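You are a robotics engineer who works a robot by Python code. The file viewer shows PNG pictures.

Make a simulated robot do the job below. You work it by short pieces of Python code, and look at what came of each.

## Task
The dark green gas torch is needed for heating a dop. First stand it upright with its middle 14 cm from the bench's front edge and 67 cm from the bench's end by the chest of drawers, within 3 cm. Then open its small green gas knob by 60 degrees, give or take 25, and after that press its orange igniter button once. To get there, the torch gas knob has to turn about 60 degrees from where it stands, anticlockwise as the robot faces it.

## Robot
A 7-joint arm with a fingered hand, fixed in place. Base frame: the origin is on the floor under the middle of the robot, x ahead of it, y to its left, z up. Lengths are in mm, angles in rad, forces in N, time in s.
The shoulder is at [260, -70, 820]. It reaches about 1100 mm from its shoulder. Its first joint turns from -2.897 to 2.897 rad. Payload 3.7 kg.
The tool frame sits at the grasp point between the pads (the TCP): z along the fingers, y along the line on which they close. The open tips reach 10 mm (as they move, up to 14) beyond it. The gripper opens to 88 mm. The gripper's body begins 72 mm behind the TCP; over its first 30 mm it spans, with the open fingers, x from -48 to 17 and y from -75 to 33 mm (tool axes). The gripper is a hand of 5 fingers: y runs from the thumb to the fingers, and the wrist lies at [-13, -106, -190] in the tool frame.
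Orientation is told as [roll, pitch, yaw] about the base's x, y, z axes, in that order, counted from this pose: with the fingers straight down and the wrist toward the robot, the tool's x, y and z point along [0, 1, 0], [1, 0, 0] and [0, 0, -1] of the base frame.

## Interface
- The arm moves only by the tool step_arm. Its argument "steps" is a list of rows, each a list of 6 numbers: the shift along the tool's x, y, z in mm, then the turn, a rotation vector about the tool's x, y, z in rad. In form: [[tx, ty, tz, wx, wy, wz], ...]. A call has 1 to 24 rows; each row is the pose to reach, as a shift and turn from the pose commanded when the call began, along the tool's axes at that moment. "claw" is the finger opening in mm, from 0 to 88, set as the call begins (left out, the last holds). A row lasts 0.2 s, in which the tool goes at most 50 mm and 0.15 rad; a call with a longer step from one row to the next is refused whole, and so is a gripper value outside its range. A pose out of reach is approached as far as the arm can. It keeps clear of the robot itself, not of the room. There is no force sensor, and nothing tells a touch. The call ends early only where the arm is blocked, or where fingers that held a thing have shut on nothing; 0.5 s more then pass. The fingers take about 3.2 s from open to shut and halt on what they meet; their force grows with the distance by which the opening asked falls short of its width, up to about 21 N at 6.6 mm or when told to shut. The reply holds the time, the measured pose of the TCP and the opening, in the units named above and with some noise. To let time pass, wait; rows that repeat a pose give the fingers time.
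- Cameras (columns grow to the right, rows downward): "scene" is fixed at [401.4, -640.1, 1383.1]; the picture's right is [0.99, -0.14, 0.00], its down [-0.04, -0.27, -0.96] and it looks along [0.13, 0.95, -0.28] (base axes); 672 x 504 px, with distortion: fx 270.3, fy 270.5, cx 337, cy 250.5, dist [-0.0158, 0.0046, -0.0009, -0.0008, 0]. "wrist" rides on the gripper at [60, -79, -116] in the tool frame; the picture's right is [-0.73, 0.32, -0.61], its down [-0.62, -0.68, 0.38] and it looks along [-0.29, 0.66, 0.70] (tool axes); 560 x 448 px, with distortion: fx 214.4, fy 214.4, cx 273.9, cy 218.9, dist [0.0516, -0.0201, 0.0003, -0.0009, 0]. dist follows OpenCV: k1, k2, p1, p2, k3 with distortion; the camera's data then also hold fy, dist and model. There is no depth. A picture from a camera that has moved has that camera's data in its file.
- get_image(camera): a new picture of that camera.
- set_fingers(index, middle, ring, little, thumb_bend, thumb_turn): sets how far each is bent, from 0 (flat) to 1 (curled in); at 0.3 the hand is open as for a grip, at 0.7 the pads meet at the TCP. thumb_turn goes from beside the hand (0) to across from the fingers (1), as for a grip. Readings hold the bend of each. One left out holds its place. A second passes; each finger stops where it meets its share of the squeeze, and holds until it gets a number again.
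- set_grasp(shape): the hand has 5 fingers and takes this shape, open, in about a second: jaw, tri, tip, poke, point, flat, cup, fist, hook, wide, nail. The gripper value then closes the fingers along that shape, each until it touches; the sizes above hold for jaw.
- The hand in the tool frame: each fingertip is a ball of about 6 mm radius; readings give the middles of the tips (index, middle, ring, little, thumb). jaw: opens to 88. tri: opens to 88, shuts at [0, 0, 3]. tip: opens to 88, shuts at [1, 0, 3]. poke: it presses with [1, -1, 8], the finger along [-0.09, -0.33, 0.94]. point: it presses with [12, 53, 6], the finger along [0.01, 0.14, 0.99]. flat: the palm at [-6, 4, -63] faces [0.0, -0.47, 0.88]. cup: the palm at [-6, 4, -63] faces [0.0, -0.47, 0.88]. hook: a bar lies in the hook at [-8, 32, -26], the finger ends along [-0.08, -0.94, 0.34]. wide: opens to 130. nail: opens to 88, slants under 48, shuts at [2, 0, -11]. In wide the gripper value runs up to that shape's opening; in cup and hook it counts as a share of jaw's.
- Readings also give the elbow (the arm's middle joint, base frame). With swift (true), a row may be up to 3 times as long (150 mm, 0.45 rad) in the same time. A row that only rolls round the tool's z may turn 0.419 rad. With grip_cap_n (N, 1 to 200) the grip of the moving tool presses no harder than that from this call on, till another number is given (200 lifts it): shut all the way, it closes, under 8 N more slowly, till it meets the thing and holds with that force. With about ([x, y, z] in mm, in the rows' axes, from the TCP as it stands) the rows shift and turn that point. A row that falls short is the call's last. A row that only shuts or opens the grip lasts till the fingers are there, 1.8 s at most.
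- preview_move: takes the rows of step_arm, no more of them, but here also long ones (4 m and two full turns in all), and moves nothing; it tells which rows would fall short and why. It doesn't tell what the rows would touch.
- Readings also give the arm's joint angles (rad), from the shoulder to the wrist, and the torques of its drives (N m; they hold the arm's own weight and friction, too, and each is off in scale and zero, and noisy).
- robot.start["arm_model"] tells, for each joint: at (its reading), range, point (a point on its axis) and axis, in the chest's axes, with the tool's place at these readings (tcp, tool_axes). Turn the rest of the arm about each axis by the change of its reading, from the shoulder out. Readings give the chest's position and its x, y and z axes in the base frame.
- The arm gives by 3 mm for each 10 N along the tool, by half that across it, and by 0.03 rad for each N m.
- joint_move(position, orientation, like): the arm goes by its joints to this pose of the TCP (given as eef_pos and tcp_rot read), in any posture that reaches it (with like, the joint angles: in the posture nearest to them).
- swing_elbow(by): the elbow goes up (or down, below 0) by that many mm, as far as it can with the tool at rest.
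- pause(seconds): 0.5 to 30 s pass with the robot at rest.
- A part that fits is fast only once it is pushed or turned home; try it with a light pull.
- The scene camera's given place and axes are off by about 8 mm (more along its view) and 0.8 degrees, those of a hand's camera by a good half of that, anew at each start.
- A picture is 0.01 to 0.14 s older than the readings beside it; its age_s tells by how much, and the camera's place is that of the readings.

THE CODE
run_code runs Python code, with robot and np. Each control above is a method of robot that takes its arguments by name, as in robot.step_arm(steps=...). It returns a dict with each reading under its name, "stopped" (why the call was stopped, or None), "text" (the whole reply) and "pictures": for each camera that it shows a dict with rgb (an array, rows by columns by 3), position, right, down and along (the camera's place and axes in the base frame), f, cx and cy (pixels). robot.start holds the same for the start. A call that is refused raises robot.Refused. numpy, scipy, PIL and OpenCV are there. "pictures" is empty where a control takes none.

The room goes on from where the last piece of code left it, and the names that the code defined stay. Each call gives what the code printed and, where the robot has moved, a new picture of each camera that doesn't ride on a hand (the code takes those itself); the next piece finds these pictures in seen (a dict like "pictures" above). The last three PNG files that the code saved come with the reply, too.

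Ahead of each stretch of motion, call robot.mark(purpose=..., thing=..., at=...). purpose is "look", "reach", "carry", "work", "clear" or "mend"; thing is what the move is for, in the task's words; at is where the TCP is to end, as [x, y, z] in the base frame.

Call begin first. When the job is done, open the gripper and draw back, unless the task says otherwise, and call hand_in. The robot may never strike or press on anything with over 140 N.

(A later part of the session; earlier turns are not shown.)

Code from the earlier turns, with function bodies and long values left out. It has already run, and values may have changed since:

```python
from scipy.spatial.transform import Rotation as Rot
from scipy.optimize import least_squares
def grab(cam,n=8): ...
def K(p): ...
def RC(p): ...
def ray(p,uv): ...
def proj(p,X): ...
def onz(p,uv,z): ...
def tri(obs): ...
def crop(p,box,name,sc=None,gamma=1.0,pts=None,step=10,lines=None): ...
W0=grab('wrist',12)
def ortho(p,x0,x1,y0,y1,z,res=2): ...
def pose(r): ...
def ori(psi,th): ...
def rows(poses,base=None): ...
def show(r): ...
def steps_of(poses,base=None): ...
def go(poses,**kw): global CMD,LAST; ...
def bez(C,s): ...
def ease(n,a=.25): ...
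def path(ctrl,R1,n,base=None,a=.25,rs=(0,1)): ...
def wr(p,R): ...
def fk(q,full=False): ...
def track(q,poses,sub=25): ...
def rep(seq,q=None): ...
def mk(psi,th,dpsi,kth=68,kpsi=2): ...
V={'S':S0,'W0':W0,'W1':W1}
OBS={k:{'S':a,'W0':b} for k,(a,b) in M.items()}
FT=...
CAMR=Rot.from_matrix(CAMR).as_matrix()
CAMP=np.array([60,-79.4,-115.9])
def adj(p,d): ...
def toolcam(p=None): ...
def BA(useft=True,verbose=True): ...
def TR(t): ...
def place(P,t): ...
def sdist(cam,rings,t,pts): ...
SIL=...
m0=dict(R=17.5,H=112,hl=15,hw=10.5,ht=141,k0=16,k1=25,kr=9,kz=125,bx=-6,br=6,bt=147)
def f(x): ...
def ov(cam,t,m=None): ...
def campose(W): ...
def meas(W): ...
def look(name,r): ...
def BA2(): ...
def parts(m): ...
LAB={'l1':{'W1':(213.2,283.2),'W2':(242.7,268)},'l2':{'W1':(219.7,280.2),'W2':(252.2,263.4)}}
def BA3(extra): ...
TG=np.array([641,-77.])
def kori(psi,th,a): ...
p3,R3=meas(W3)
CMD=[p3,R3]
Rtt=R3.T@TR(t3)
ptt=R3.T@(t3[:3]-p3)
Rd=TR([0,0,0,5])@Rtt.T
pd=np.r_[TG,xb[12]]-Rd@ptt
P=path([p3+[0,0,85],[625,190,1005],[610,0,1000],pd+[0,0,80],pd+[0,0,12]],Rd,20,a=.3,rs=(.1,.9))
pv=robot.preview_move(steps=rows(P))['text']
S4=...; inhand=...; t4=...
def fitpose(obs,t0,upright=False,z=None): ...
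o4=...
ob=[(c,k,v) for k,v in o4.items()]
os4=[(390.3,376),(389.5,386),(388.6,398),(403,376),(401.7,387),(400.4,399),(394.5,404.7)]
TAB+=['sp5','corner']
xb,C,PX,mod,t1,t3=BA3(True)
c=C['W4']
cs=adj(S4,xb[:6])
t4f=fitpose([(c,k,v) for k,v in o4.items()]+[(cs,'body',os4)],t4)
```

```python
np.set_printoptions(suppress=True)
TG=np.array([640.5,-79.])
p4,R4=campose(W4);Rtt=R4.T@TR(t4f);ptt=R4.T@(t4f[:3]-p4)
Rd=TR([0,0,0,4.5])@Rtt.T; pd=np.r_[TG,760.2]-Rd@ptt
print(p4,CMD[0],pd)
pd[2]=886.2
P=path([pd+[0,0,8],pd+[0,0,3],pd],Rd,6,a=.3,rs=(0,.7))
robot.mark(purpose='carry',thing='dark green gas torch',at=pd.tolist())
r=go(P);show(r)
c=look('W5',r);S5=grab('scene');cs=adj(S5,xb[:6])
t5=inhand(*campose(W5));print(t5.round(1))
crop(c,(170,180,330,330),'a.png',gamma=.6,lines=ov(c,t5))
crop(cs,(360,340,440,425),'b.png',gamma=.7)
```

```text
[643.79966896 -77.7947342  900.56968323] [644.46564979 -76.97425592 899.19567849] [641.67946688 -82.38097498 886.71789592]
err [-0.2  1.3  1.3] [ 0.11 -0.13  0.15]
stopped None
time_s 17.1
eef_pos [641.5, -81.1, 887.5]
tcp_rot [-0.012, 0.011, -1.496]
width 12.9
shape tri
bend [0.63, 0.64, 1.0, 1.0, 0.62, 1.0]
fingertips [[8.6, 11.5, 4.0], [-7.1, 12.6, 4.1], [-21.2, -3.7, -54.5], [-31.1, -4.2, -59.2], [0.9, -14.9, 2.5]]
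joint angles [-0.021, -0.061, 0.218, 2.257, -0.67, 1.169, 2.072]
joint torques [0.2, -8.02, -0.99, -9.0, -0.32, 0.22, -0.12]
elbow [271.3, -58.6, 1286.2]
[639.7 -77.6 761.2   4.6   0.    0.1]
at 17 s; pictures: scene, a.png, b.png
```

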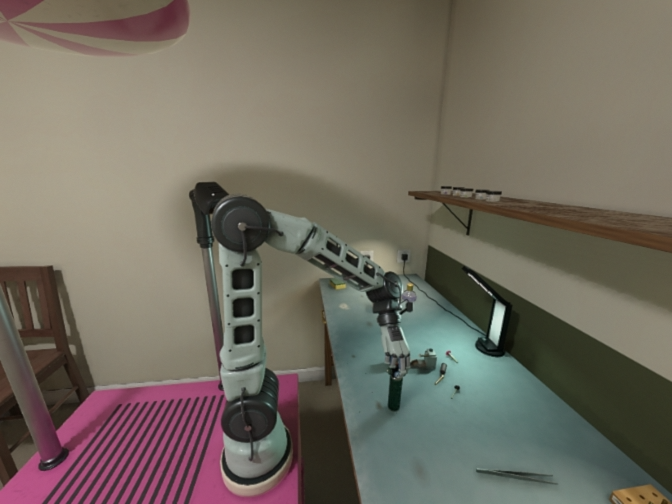

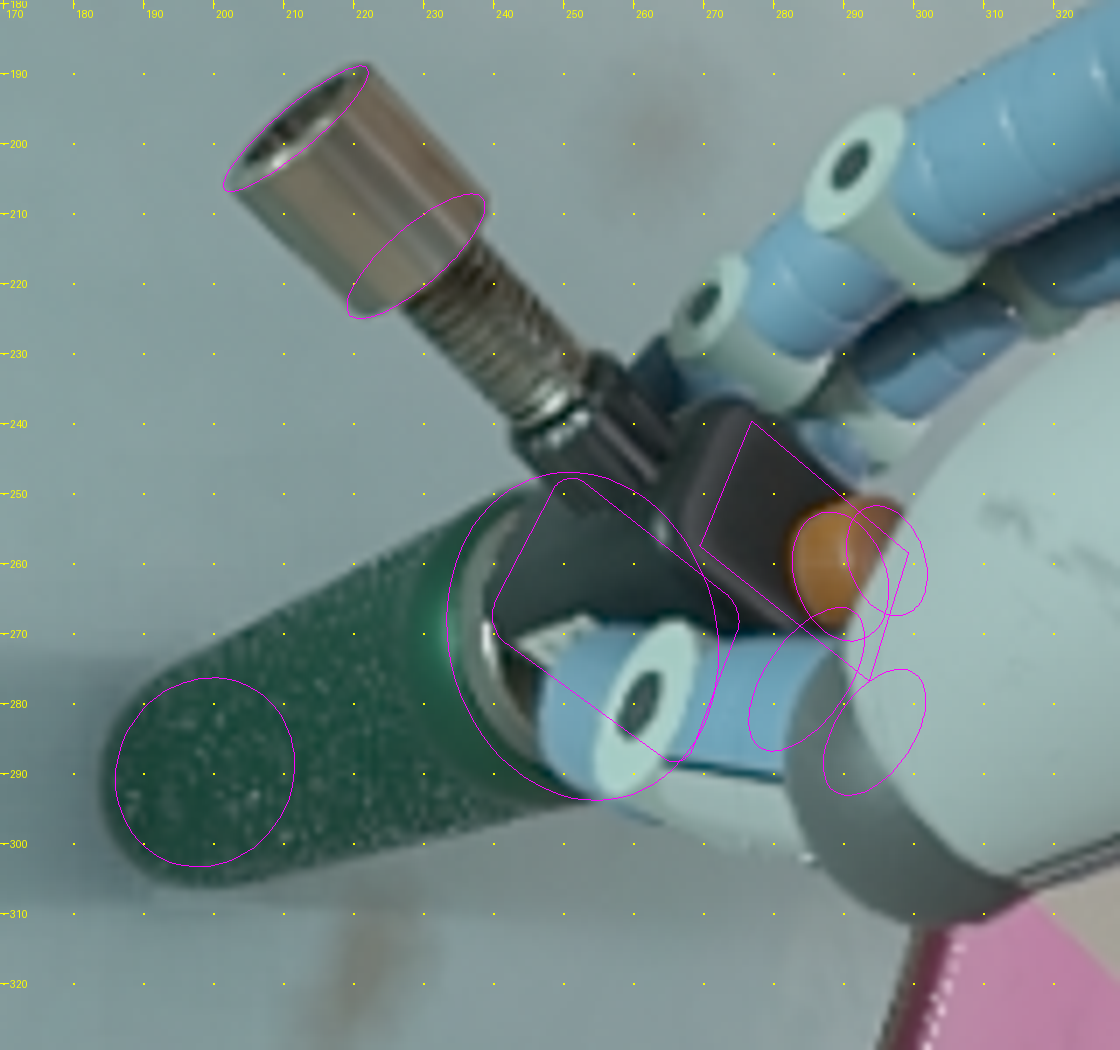

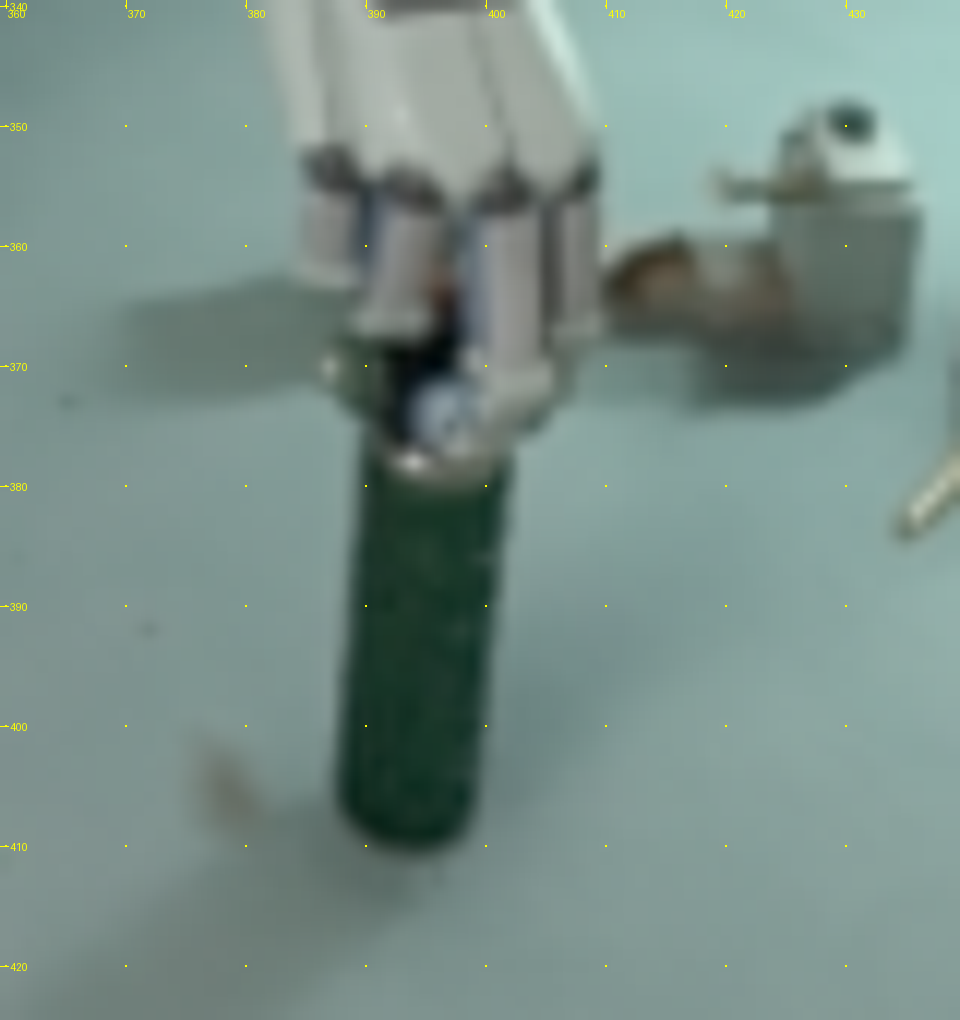

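```python
r=go([(CMD[0]+[0,0,-1.7],CMD[1])]);show(r)
robot.mark(purpose='clear',thing='dark green gas torch',at=CMD[0].tolist())
r=go([tuple(CMD)],claw=44);show(r)
c=look('W6',r);S6=grab('scene');cs=adj(S6,xb[:6])
t6=t5.copy();t6[2]=760.2;t6[4:]=0
crop(c,(170,180,330,330),'a.png',gamma=.6,lines=ov(c,t6))
crop(cs,(360,340,440,425),'b.png',gamma=.7)
```

```text
err [-0.4  1.7  2.2] [ 0.11 -0.13  0.15]
stopped None
time_s 17.5
eef_pos [641.3, -80.7, 886.7]
tcp_rot [-0.012, 0.011, -1.496]
width 13.0
shape tri
bend [0.64, 0.64, 1.0, 1.0, 0.62, 1.0]
fingertips [[8.6, 11.5, 4.0], [-7.1, 12.6, 4.1], [-21.2, -3.7, -54.5], [-31.1, -4.2, -59.2], [0.9, -14.9, 2.5]]
joint angles [-0.021, -0.059, 0.218, 2.257, -0.672, 1.168, 2.073]
joint torques [-0.39, -7.4, -1.28, -8.38, -0.19, 0.19, -0.09]
elbow [271.5, -61.9, 1288.2]
err [-1.3  1.7  1.2] [ 0.11 -0.13  0.15]
stopped None
time_s 19.2
eef_pos [640.4, -80.7, 885.7]
tcp_rot [-0.012, 0.011, -1.496]
width 43.3
shape tri
bend [0.5, 0.49, 0.95, 0.97, 0.51, 1.0]
fingertips [[7.4, 28.3, 3.7], [-7.3, 28.3, 3.7], [-21.3, -4.7, -47.0], [-31.4, -6.9, -52.8], [0.1, -29.0, 3.4]]
joint angles [-0.019, -0.059, 0.218, 2.26, -0.672, 1.164, 2.073]
joint torques [-0.26, -7.86, -1.08, -8.95, -0.16, 0.17, -0.16]
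elbow [271.5, -61.9, 1288.2]
at 19 s; pictures: scene, a.png, b.png
```

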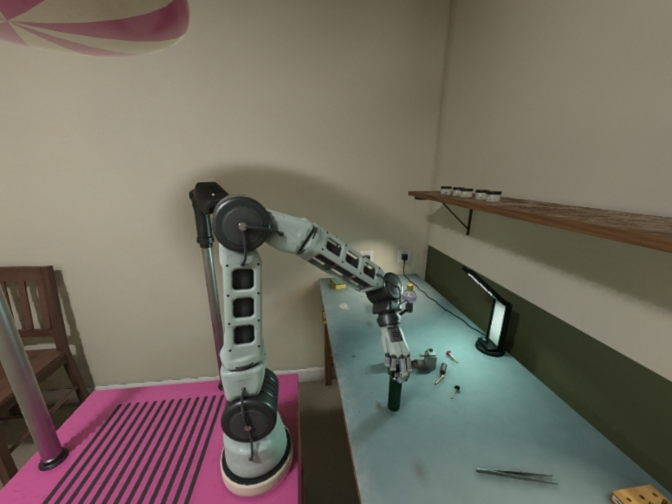

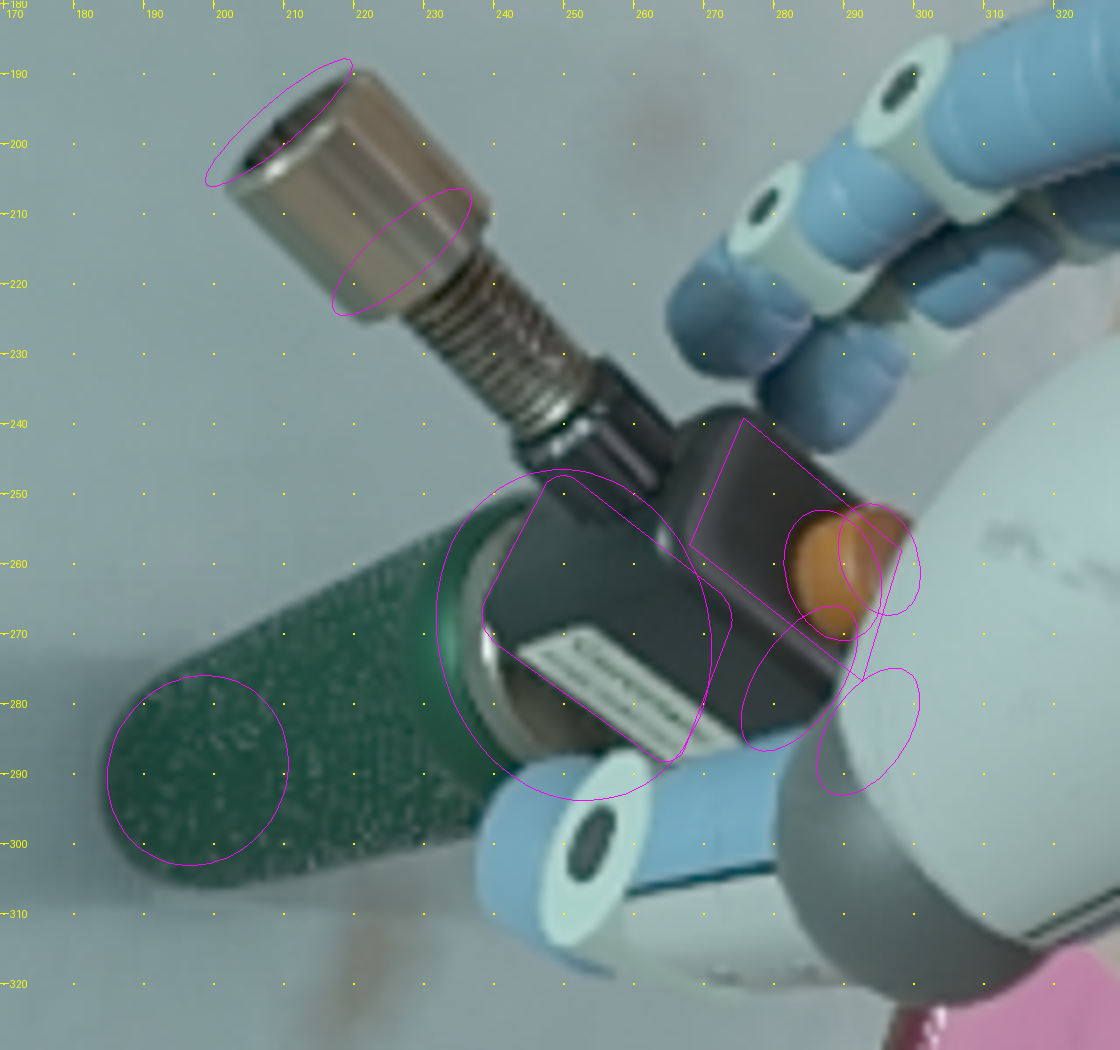

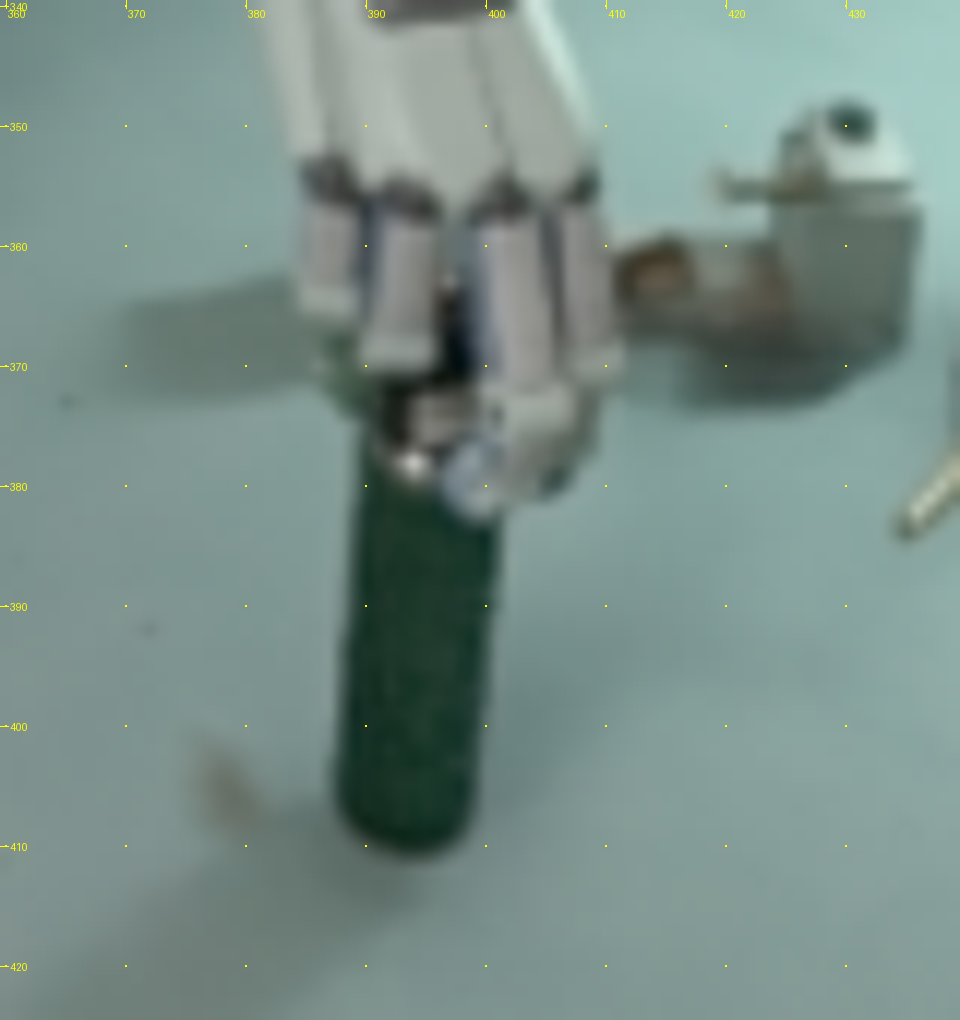

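```python
CMD=[CMD[0]+[-.7,1.5,1.5],Rot.from_rotvec(np.radians([.08,-.05,.08])).as_matrix()@CMD[1]]
def camat(W,pR=None):
    p,R=pR or CMD;q=dict(W);q['position']=p+R@CAMP;q['right'],q['down'],q['along']=(R@CAMR).T;return q
V['W6']=camat(W6);C['W6']=adj(V['W6'],xb[6:12])
print(campose(W6)[0],CMD[0])
KN=place([-21.5,0,124.3],t6)[0];print(KN)
Rk=kori(4.5,70,-35)
pk=KN-Rk[:,2]*45
print(robot.preview_move(steps=rows([(CMD[0]+[0,0,30],CMD[1]),(pk,Rk)]+[(KN,kori(4.5,70,a)) for a in (-35,-15,5,25,35,45)]))['text'].split('\n')[0])
P=path([CMD[0]+[0,0,30],pk+[5,8,8],pk],Rk,10,a=.3,rs=(.15,1))
print(steps_of(P).max(0))
for p,R in P: print(((np.array(r['fingertips'])[[0,1,4]]@R.T+p-t6[:3])@TR(t6)).round().tolist())
robot.mark(purpose='reach',thing='small green gas knob',at=pk.tolist())
r=go(P)
r=robot.set_grasp(shape='tip');show(r)
c=look('W7',r);S7=grab('scene',24);cs=adj(S7,xb[:6]);print(campose(W7)[0]-CMD[0],pose(r)[0]-CMD[0])
crop(c,(170,170,330,330),'a.png',gamma=.6,lines=ov(c,t6))
crop(c,(170,170,330,330),'b.png',gamma=.6)
crop(cs,(360,340,440,425),'c.png',gamma=.7)
```

```text
[639.63257593 -81.96662162 886.03360877] [640.97946688 -80.88097498 886.        ]
[618.22276407 -79.33745776 884.5       ]
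every row is in reach
[10.40000627  0.11724717]
[[8.0, -32.0, 124.0], [-7.0, -32.0, 124.0], [1.0, 26.0, 125.0]]
[[7.0, -32.0, 130.0], [-7.0, -32.0, 130.0], [1.0, 25.0, 131.0]]
[[4.0, -33.0, 137.0], [-10.0, -33.0, 137.0], [-2.0, 24.0, 141.0]]
[[-2.0, -35.0, 143.0], [-16.0, -35.0, 142.0], [-8.0, 22.0, 152.0]]
[[-9.0, -38.0, 147.0], [-23.0, -37.0, 145.0], [-14.0, 18.0, 161.0]]
[[-16.0, -41.0, 148.0], [-31.0, -39.0, 146.0], [-22.0, 13.0, 167.0]]
[[-23.0, -44.0, 147.0], [-37.0, -42.0, 144.0], [-29.0, 9.0, 171.0]]
[[-27.0, -46.0, 145.0], [-41.0, -43.0, 141.0], [-33.0, 5.0, 173.0]]
[[-28.0, -47.0, 143.0], [-42.0, -44.0, 139.0], [-35.0, 2.0, 173.0]]
[[-29.0, -47.0, 142.0], [-43.0, -44.0, 138.0], [-36.0, 1.0, 173.0]]
err [ 0.1 -1.5 -0.7] [ 0.    0.05 -0.06]
stopped None
time_s 22.6
eef_pos [604.9, -106.3, 918.5]
tcp_rot [0.348, 0.61, -1.493]
width 77.6
shape tip
bend [0.31, 0.92, 0.95, 0.96, 0.35, 0.98]
fingertips [[1.4, 48.2, 2.1], [-7.4, -3.2, -38.4], [-20.9, -5.8, -45.4], [-30.3, -6.7, -52.0], [0.4, -50.3, 1.0]]
joint angles [0.031, -0.337, -0.127, 2.379, -0.056, 0.815, 1.573]
joint torques [-0.38, -1.98, -0.59, -9.6, 0.19, -0.19, -0.08]
elbow [143.9, -71.8, 1275.0]
[-1.59905015 -1.7491273  -0.1812895 ] [ 0.11772302 -1.57540419 -0.63880091]
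at 23 s; pictures: scene, a.png, b.png, c.png
```

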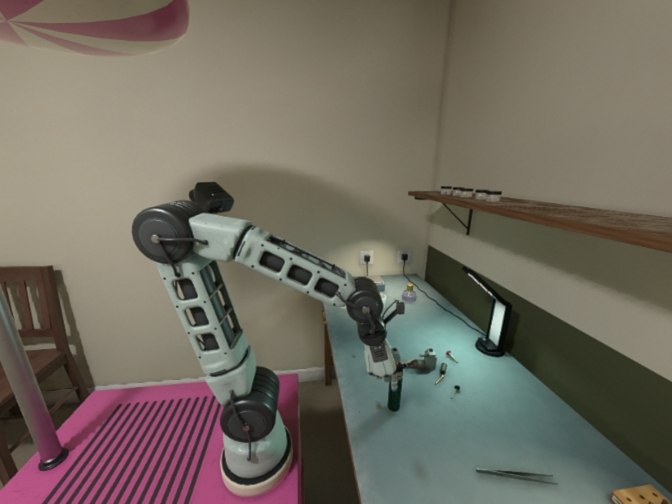

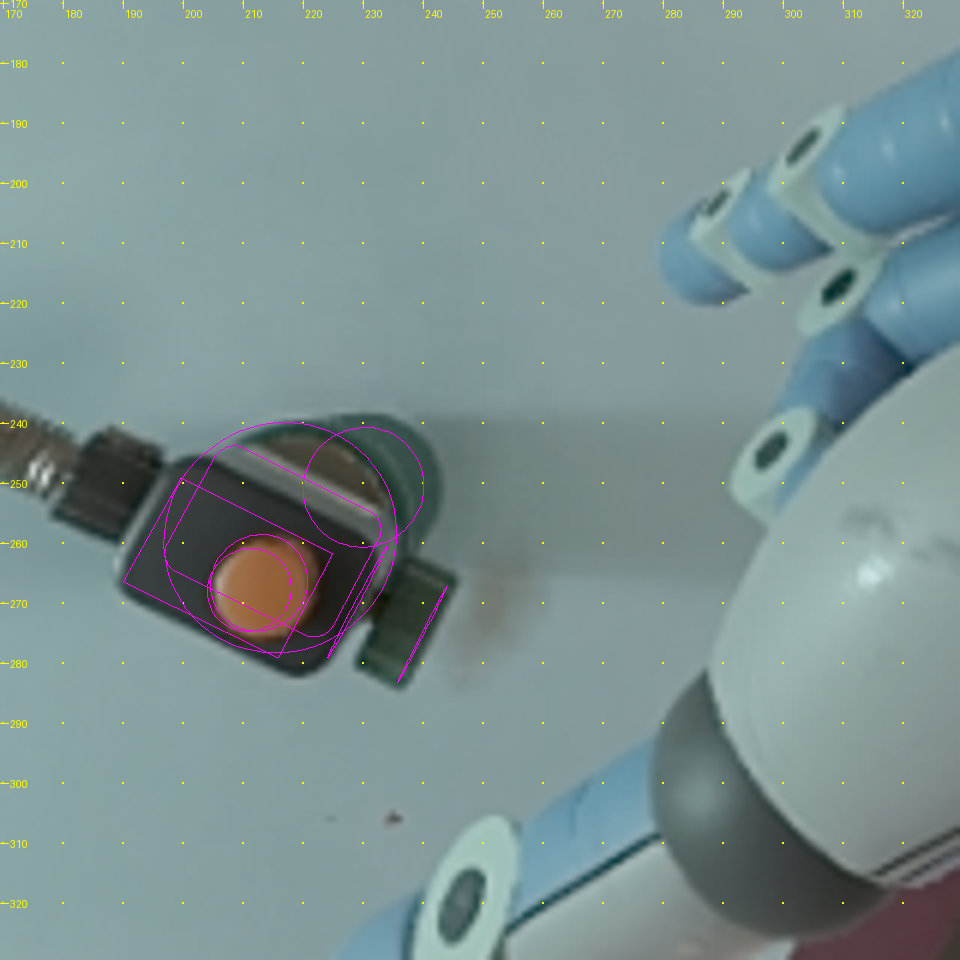

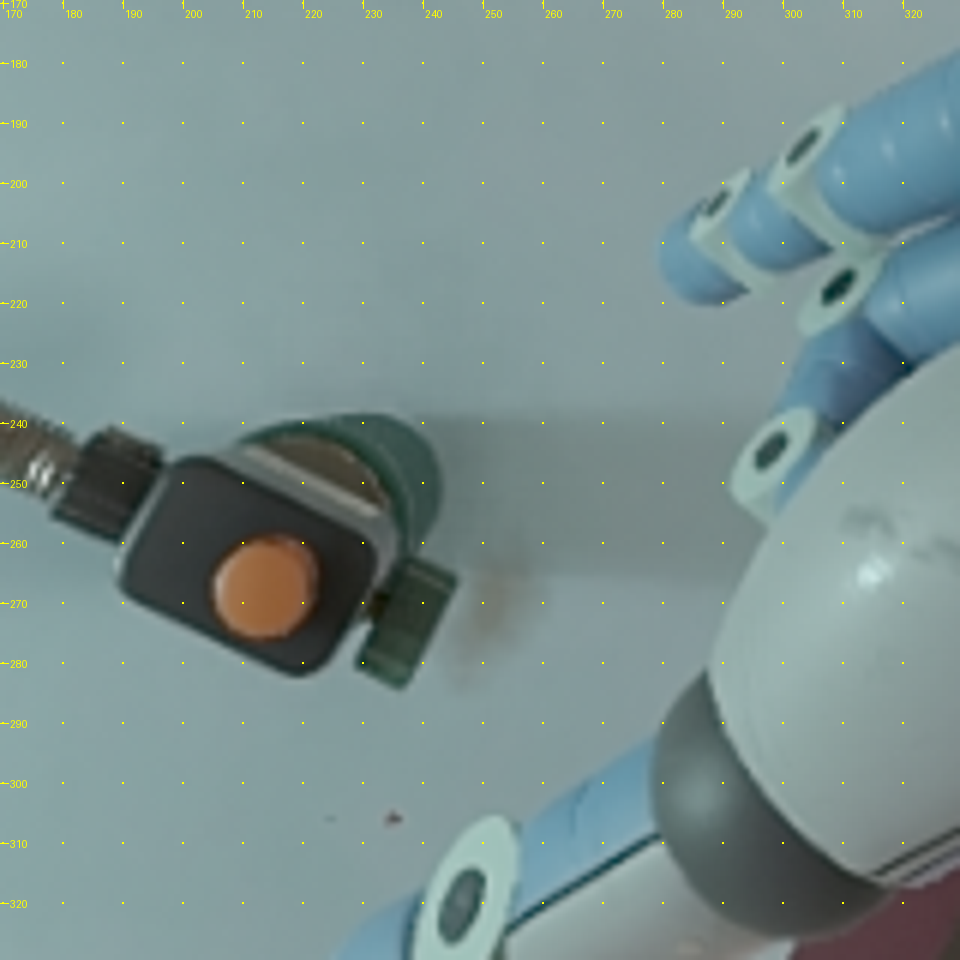

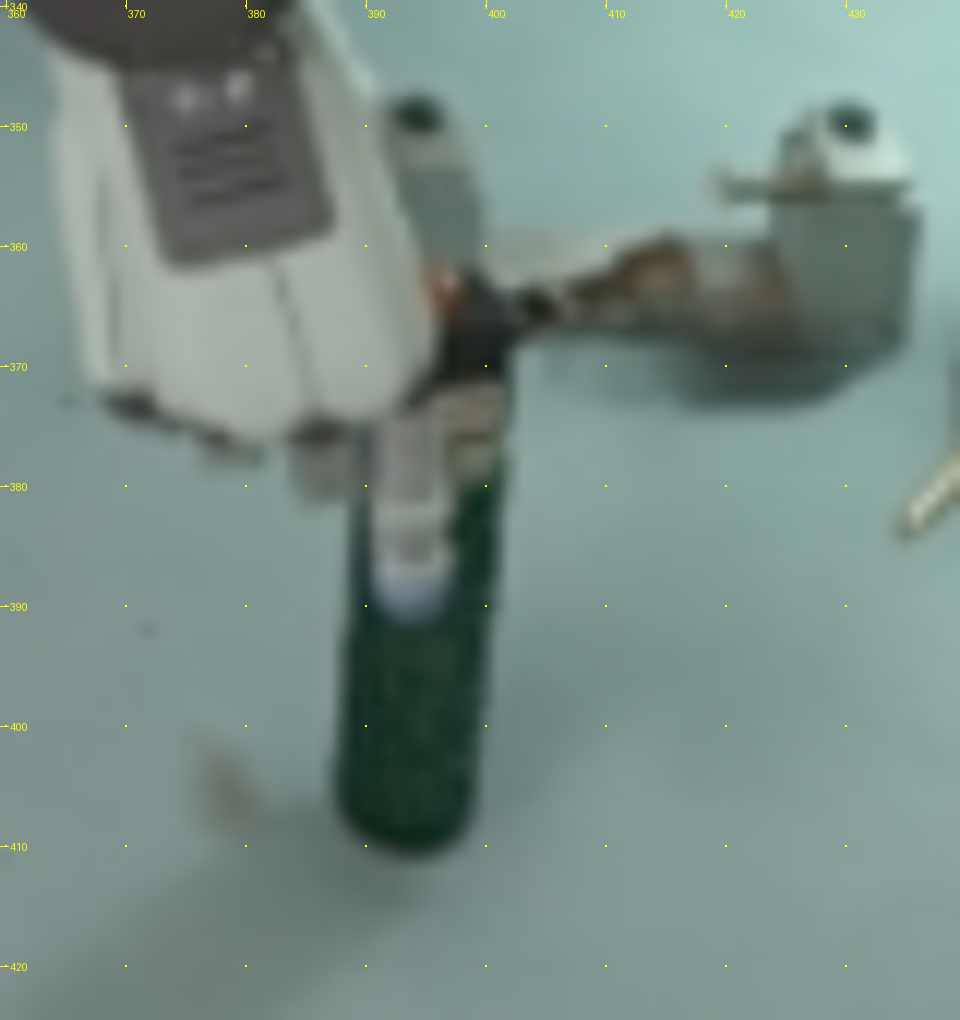

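```python
crop(W7,(125,205,260,315),'a.png',gamma=.6,step=5)
crop(W7,(0,0,560,448),'b.png',step=20,pts=proj(C['W7'],np.array([PX[k] for k in PX if k not in LAB])))
print({k:proj(C['W7'],v).round(1) for k,v in PX.items()})
def blob(W,uv,rad=4):
    g=W['rgb'];u,v=np.round(uv).astype(int)
    for it in range(2):
        a=g[v-rad:v+rad+1,u-rad:u+rad+1];d=np.linalg.norm(a-np.median(a.reshape(-1,3),0),axis=2);w=np.clip(d-.35*d.max(),0,None)
        yy,xx=np.mgrid[-rad:rad+1,-rad:rad+1];q=np.array([u+(w*xx).sum()/w.sum(),v+(w*yy).sum()/w.sum()]);u,v=np.round(q).astype(int)
    return q,d.max()
for n in ('W4','W6','W7'):
    for k in ('sp2','sp3','sp4','sp5','sp1'):
        q=proj(C[n],PX[k])[0]
        if 8<q[0]<550 and 8<q[1]<440: print(n,k,q.round(1),blob(globals()[n],q))
```

```text
{'stain1': array([[177., 438.]]), 'sp1': array([[211.9, 422.2]]), 'sp2': array([[201.2, 362.4]]), 'sp3': array([[234.6, 306. ]]), 'sp4': array([[290.7, 284.8]]), 'stain2': array([[249.9, 272.4]]), 'stain3': array([[290.7, 152.5]]), 'pink': array([[-50.3, 271.9]]), 'pinktip': array([[-27. , 236.4]]), 'black': array([[ 70.9, 190.3]]), 'blacktip': array([[113.1, 185.8]]), 'brasstip': array([[100.1, 230.8]]), 'scr1': array([[ 78.4, 371.6]]), 'scr2': array([[-13.9, 293. ]]), 'tw': array([[227.5,  92.6]]), 'l1': array([[ 43.1, 440.3]]), 'l2': array([[110. , 375.7]]), 'sp5': array([[275.2, 309.1]]), 'corner': array([[502.5, -34.4]])}
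W4 sp3 [199.9 366.7] (array([199.81960217, 367.08416876]), np.float64(91.99481982698808))
W4 sp4 [263.2 331.3] (array([263.56411046, 331.        ]), np.float64(90.69747102317683))
W4 sp5 [247.6 365.1] (array([247.56852085, 365.10618481]), np.float64(37.42889091330386))
W6 sp3 [197.7 374.2] (array([195.93592204, 375.14888881]), np.float64(90.30313532762858))
W6 sp4 [264.7 335.6] (array([263.8671778, 335.7640719]), np.float64(77.79269326228524))
W6 sp5 [248.5 372. ] (array([247.41657874, 372.4314379 ]), np.float64(48.40099430796851))
W7 sp2 [201.2 362.4] (array([201.62132464, 362.55177354]), np.float64(101.89117969677258))
W7 sp3 [234.6 306. ] (array([235.2615104, 305.9041846]), np.float64(109.45646965803346))
W7 sp4 [290.7 284.8] (array([289.68944795, 285.74270793]), np.float64(103.37197698119157))
W7 sp5 [275.2 309.1] (array([274.67535243, 311.36727064]), np.float64(163.2311436276791))
W7 sp1 [211.9 422.2] (array([212.74607268, 423.        ]), np.float64(74.56174035656625))
at 23 s; pictures: a.png, b.png
```

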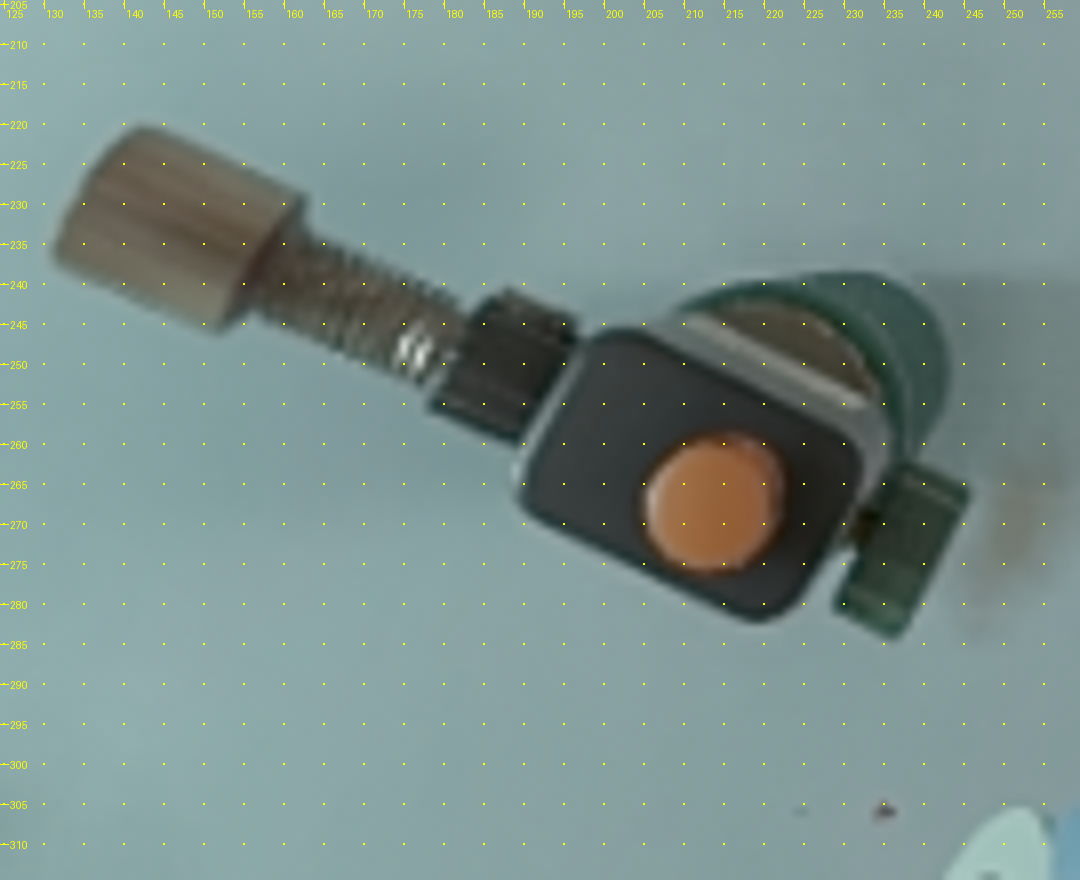

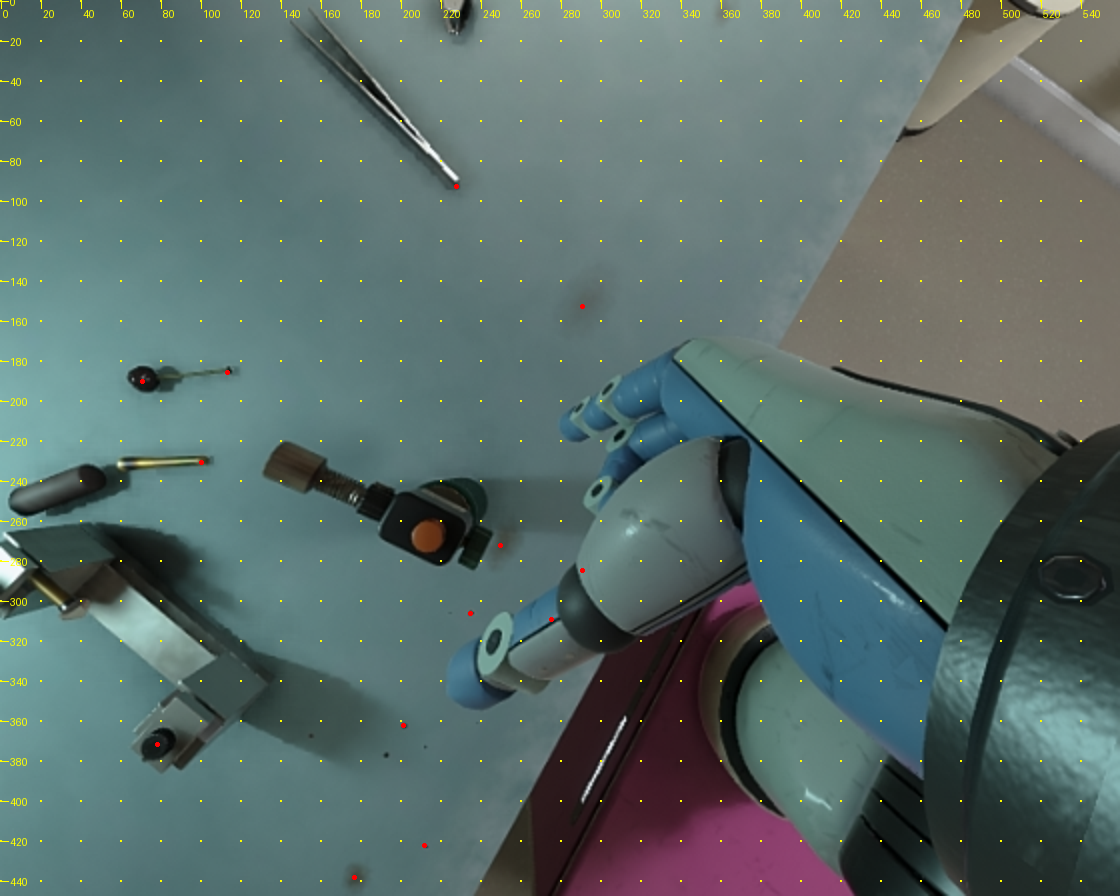

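```python
for n in ('W0','W1','W2','W3','W4','W6','W7'): V[n]=camat(globals()[n],meas(globals()[n]))
OBS['sp3'].update(W4=(199.8,367.1),W6=(195.9,375.1),W7=(235.3,305.9));OBS['sp4'].update(W4=(263.6,331),W6=(263.9,335.8));OBS['sp5'].update(W6=(247.4,372.4))
OBS['sp2']['W7']=(201.6,362.6);OBS['sp1']['W7']=(212.7,423);OBS['scr1']['W7']=(79,371.6);OBS['stain1']['W7']=tuple(blob(W7,(177,438),7)[0])
OBS['sp6']={'W0':tuple(blob(W0,(82.5,153.3),3)[0]),'W7':tuple(blob(W7,(192.5,377))[0])};OBS['sp7']={'W0':tuple(blob(W0,(97,138.4),3)[0]),'W7':tuple(blob(W7,(155,367.3))[0])};TAB+=['sp6','sp7']
OBS['l1']['W6']=(243.3,272.6);OBS['l2']['W6']=(253.3,268.5)
SIL[('W7','knob')]=[(237.5,262.2),(241.5,263.3),(245.5,265.5),(243.8,270.5),(241,276),(238,282),(236,284.2),(232,282.5),(228.8,280),(230.6,276)]
SIL[('W7','button')]=[(204.9,268),(207.5,262),(215,258.7),(220.7,261),(222.5,266),(220,273),(213,275.9),(207.3,273.7)]
SIL[('W7','head')]=[(188.6,265),(191,257.5),(197,248.7),(192,270),(202,275.4),(212,280.2),(219.5,282.4),(224,280),(228,274.8)]
SIL[('W7','noz')]=[(131,236),(133.5,229.5),(137.5,223.7),(142,220.3),(150,222.7),(158,226.4),(162.6,229),(152,246.1),(145,243.7),(136,239.8)]
SIL[('W7','body')]=[(210,242.3),(217,239.8),(230,238.3),(237,239.8),(241.5,244),(243.3,250),(241.6,256),(239,260.5)]
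SIL[('W6','body')]=[(183.8,290),(186,282.3),(192,276),(210,265.2),(230,255.6),(240,250.6),(187,300.2),(193,305),(200,306.3),(215,303.7),(232,299.6)]
SIL[('W6','noz')]=[(201.4,206.7),(206,200.2),(212,194.3),(220.5,189.2),(228,195.2),(234,202),(239.3,208.5),(222.5,225.4),(214,219.3),(207,212.6)]
SIL[('W6','head')]=[(274,237),(278,238),(283,241.9),(289,247.6),(268,239.3),(280,284)]
SIL[('W6','button')]=[(282.8,260.5),(284.5,255.7),(294,251.4),(298.5,253.3),(284.8,267.5),(289,270.8)]
V['S7']=S7
SIL[('S7','body')]=[(388.3,390),(387.3,403),(400,393),(399.1,404),(393.5,410.9)]
FT+= [('W6',[7.4,28.3,3.7],(273.7,225)),('W6',[-7.3,28.3,3.7],(286.3,235.6)),('W7',[1.4,48.2,2.1],(287.3,212.5))]
m0['k0']=18;mod['k0']=18
def BA4(extra,its=8):
    names=[k for k in OBS]; ws=[v for v in V if v[0]=='W']; ks=[k for k in m0 if k not in('H',)]
    X0=np.array([ (PX[k]-t1[:3])@TR(t1) if k in LAB and PX[k][0]>300 else PX[k] if k in PX else tri([(V[v],uv) for v,uv in OBS[k].items()])[0] for k in names]); n0=13+6*len(ws); n1=n0+6+len(ks); n2=n1+6
    p3,R3=meas(W3)
    def un(x):
        cams={v:adj(V[v],x[:6]) for v in V if v[0]=='S'}
        for i,v in enumerate(ws): cams[v]=adj(V[v],x[6:12]+x[13+6*i:19+6*i])
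        m=dict(m0);m.update(zip(ks,x[n0+6:n1]))
        return cams,x[n2:].reshape(-1,3),m,[x[n0],x[n0+1],x[12],x[n0+2]],x[n1:n2],[x[n0+3],x[n0+4],x[12],x[n0+5]]
    def f(dx):
        x=x0+dx*sc
        cams,X,m,t,t3,tb=un(x); r=[x[:3]/[5,5,8],x[3:6]/.008,x[6:9]/[3,3,6],x[9:12]/.005]
        T=lambda v: t3 if v=='W3' else t if v in('S','W0','W1','W2') else tb
        for i in range(len(ws)): r+=[x[13+6*i:16+6*i]/.45,x[16+6*i:19+6*i]/.0015]
        for k,P_ in zip(names,X):
            for v,uv in OBS[k].items(): r.append((proj(cams[v],place(P_,T(v)) if k in LAB else P_)[0]-uv)/(1. if k in('stain3','tw','nozzle','brasstip','pinktip','stain2','l1','l2') else .4))
            if k in TAB: r.append([(P_[2]-x[12])/.3])
            if k in LAB: r.append([(P_[1]-m['hw']-.2)/.2])
        for v,P_,uv in FT: r.append((proj(adj(toolcam(),x[6:12]),P_)[0]-uv)/.8)
        pr=parts(m); r+=[sdist(cams[v],pr[k],T(v),pts)/(.9 if v=='W0' else .6) for (v,k),pts in SIL.items()]
        r.append((x[n0+6:n1]-[m0[k] for k in ks])/4)
        r.append([(t3[2]-.45-x[12])/.5])
        if extra: r.append([((R3.T@(place([0,0,123],t3)[0]-p3))[1]+.7)/.6])
        return np.concatenate(r)
    x0=np.r_[xb[:13],np.zeros(6*len(ws)),t1[0],t1[1],t1[3],t6[0],t6[1],t6[3],[mod[k] for k in ks],t3,X0.ravel()]
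    sc=np.ones(len(x0))
    for i in [3,9]+[16+6*j for j in range(len(ws))]: sc[i:i+3]=.003
    dx=np.zeros(len(x0))
    for it in range(its):
        f0=f(dx);J=np.array([(f(dx+.02*e)-f0)/.02 for e in np.eye(len(dx))]).T;w=1/np.sqrt(1+(f0/2)**2)
        H=J.T@(J*w[:,None]);dx-=np.linalg.solve(H,J.T@(w*f0))*(1 if it<4 else .6)
    x=x0+dx*sc;cams,X,m,t,t3_,tb=un(x);sd=np.sqrt(np.diag(np.linalg.inv(H)))*sc
    print('chi2',(f(dx)**2).sum().round(1),len(f0)-len(x),'wrist',x[6:9].round(1),sd[6:9].round(1),np.degrees(x[9:12]).round(2),'z',x[12].round(1),sd[12].round(1))
    print(np.round(t,1),np.round(tb,1),sd[n0:n0+6].round(1),{k:(round(float(m[k]),1),round(float(e),1)) for k,e in zip(ks,sd[n0+6:n1])})
    print('head in tool',R3.T@(place([0,0,123],t3_)[0]-p3),'knob',place([-(m['k0']+m['k1'])/2,0,m['kz']],tb))
    return x,cams,dict(zip(names,X)),m,t,t3_,tb
BA4(False);xb,C,PX,mod,t1,t3,t7=BA4(True)
print(xb[13:13+42].reshape(-1,6).round(3))
crop(C['W7'],(125,205,260,315),'a.png',gamma=.6,lines=ov(C['W7'],t7))
def knobang(cam,t,uv):
    o,d=ray(cam,uv);o=(o-t[:3])@TR(t);d=d@TR(t);X=o+d*(-mod['k1']-o[0])/d[0];return np.round([-X[1],X[2]-mod['kz']],1)
print('mark (right,up)',knobang(C['W0'],t1,(59.7,35.6)),knobang(C['W0'],t1,(55.7,33.7)))
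```

```text
chi2 150.1 344 wrist [-0.1  0.4  3.8] [0.4 0.4 1. ] [-0.13  0.36 -0.33] z 759.7 0.7
[703.4 212.9 759.7  28.1] [639.  -78.5 759.7   4.5] [0.4 0.8 0.3 0.4 0.5 0.2] {'R': (17.0, 0.1), 'hl': (13.7, 0.2), 'hw': (9.7, 0.2), 'ht': (141.7, 0.5), 'k0': (17.6, 0.3), 'k1': (25.1, 0.3), 'kr': (8.4, 0.2), 'kz': (124.5, 0.6), 'bx': (-4.2, 0.2), 'br': (5.9, 0.1), 'bt': (147.4, 0.6), 'fil': (4.3, 0.9), 'ne': (12.3, 1.3), 'nx': (50.3, 0.2), 'nz': (140.1, 0.6), 'nr': (7.2, 0.1), 'nl': (7.1, 0.1)}
head in tool [-1.75364793 -1.94609536  4.63650553] knob [[617.71923781 -80.16040244 884.18587037]]
chi2 151.7 345 wrist [-0.   0.4  4.4] [0.4 0.3 0.9] [-0.15  0.35 -0.32] z 759.4 0.7
[703.5 212.4 759.4  28. ] [638.9 -78.8 759.4   4.5] [0.4 0.7 0.3 0.4 0.4 0.2] {'R': (17.0, 0.1), 'hl': (13.7, 0.2), 'hw': (9.7, 0.2), 'ht': (141.7, 0.5), 'k0': (17.5, 0.3), 'k1': (25.1, 0.3), 'kr': (8.3, 0.2), 'kz': (124.5, 0.6), 'bx': (-4.2, 0.2), 'br': (5.9, 0.1), 'bt': (147.3, 0.6), 'fil': (4.2, 0.9), 'ne': (12.4, 1.3), 'nx': (50.2, 0.2), 'nz': (140.0, 0.6), 'nr': (7.2, 0.1), 'nl': (7.1, 0.1)}
head in tool [-1.94440731 -1.12962502  4.97977283] knob [[617.68084884 -80.44557542 883.83485754]]
[[-0.1   -0.071 -0.294  0.001 -0.001 -0.   ]
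 [-0.18   0.056  0.529 -0.001  0.     0.   ]
 [ 0.28   0.07  -0.357 -0.     0.001 -0.001]
 [ 0.08  -0.162  0.144  0.     0.    -0.   ]
 [ 0.007  0.13  -0.086 -0.     0.001  0.001]
 [-0.174 -0.449 -0.087  0.001 -0.    -0.   ]
 [ 0.062 -0.041  0.238 -0.    -0.    -0.   ]]
mark (right,up) [-1.4 -0.3] [-6.6 -0.6]
at 23 s; pictures: a.png
```

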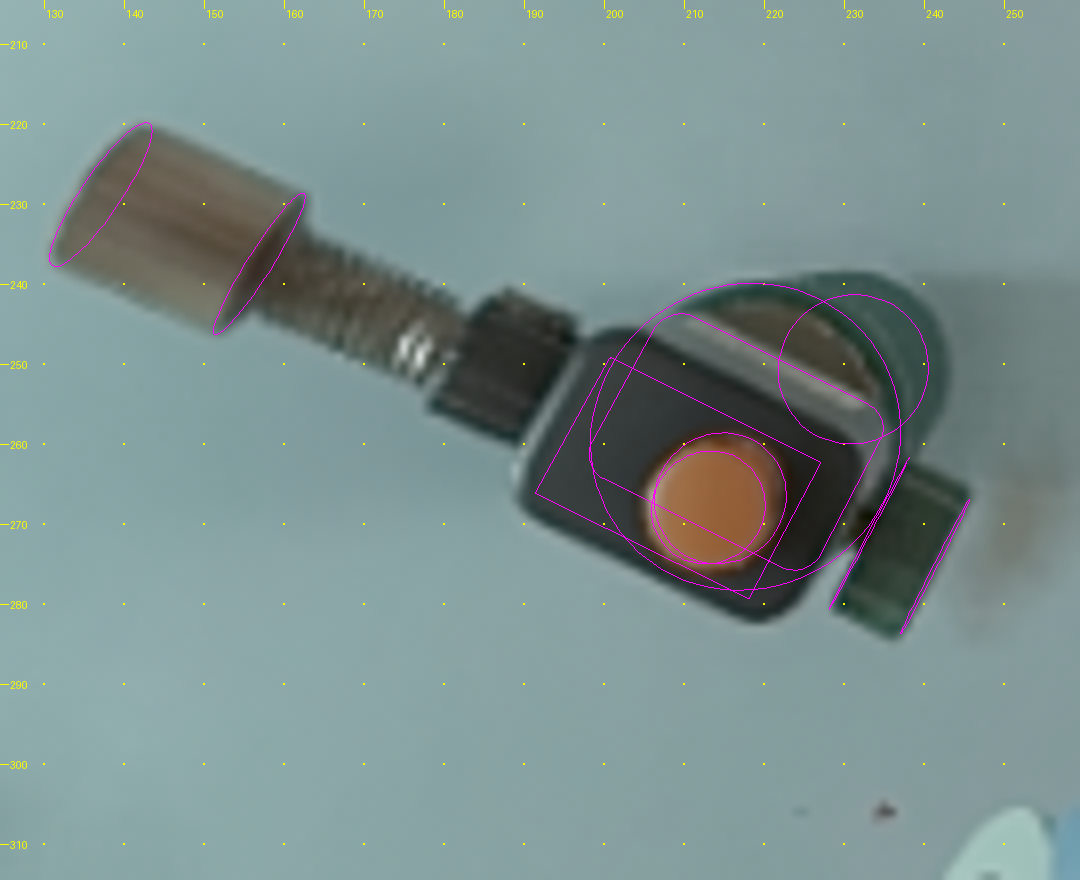

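```python
CMD=list(meas(W7))
KN=place([-21.7,0,mod['kz']],t7)[0]; PIN=np.array([.7,-.5,3.1])
A0=-33
Rk=kori(4.5,70,A0);pk=KN-Rk@PIN
P=path([pk-Rk[:,2]*20,pk],Rk,10,a=.35,rs=(0,.7))
robot.mark(purpose='reach',thing='small green gas knob',at=pk.tolist())
r=go(P,claw=28);show(r)
c=look('W8',r);p,R=meas(W8);c=C['W8']=adj(camat(W8,(p,R)),xb[6:12]);print(p-CMD[0])
tips=np.array(r['fingertips'])@R.T+p;print(((tips-t7[:3])@TR(t7)).round(1))
crop(c,(190,200,320,320),'a.png',gamma=.55,lines=ov(c,t7),pts=proj(c,tips),step=5)
crop(c,(150,190,310,320),'b.png',gamma=.55,step=5)
```

```text
err [ 1.4  1.2 -0.9] [ 0.16  0.21 -0.09]
stopped None
time_s 24.9
eef_pos [617.1, -81.3, 884.9]
tcp_rot [0.345, 0.579, -1.496]
width 29.9
shape tip
bend [0.57, 0.93, 0.95, 0.96, 0.57, 1.0]
fingertips [[0.6, 20.2, 2.9], [-7.4, -3.0, -39.2], [-20.9, -5.8, -45.4], [-30.3, -6.7, -52.0], [0.1, -20.7, 2.3]]
joint angles [0.037, -0.279, -0.04, 2.424, -0.093, 0.714, 1.679]
joint torques [-0.8, -3.91, -0.86, -9.25, 0.18, -0.17, -0.12]
elbow [170.3, -66.7, 1280.5]
[ 0.6461122   0.91074269 -0.64481556]
[[-21.2 -16.5 112.6]
 [-42.9 -17.3 156.3]
 [-57.7 -15.6 158.9]
 [-68.8 -16.5 161.9]
 [-21.8  17.5 135.3]]
at 25 s; pictures: scene, a.png, b.png
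```

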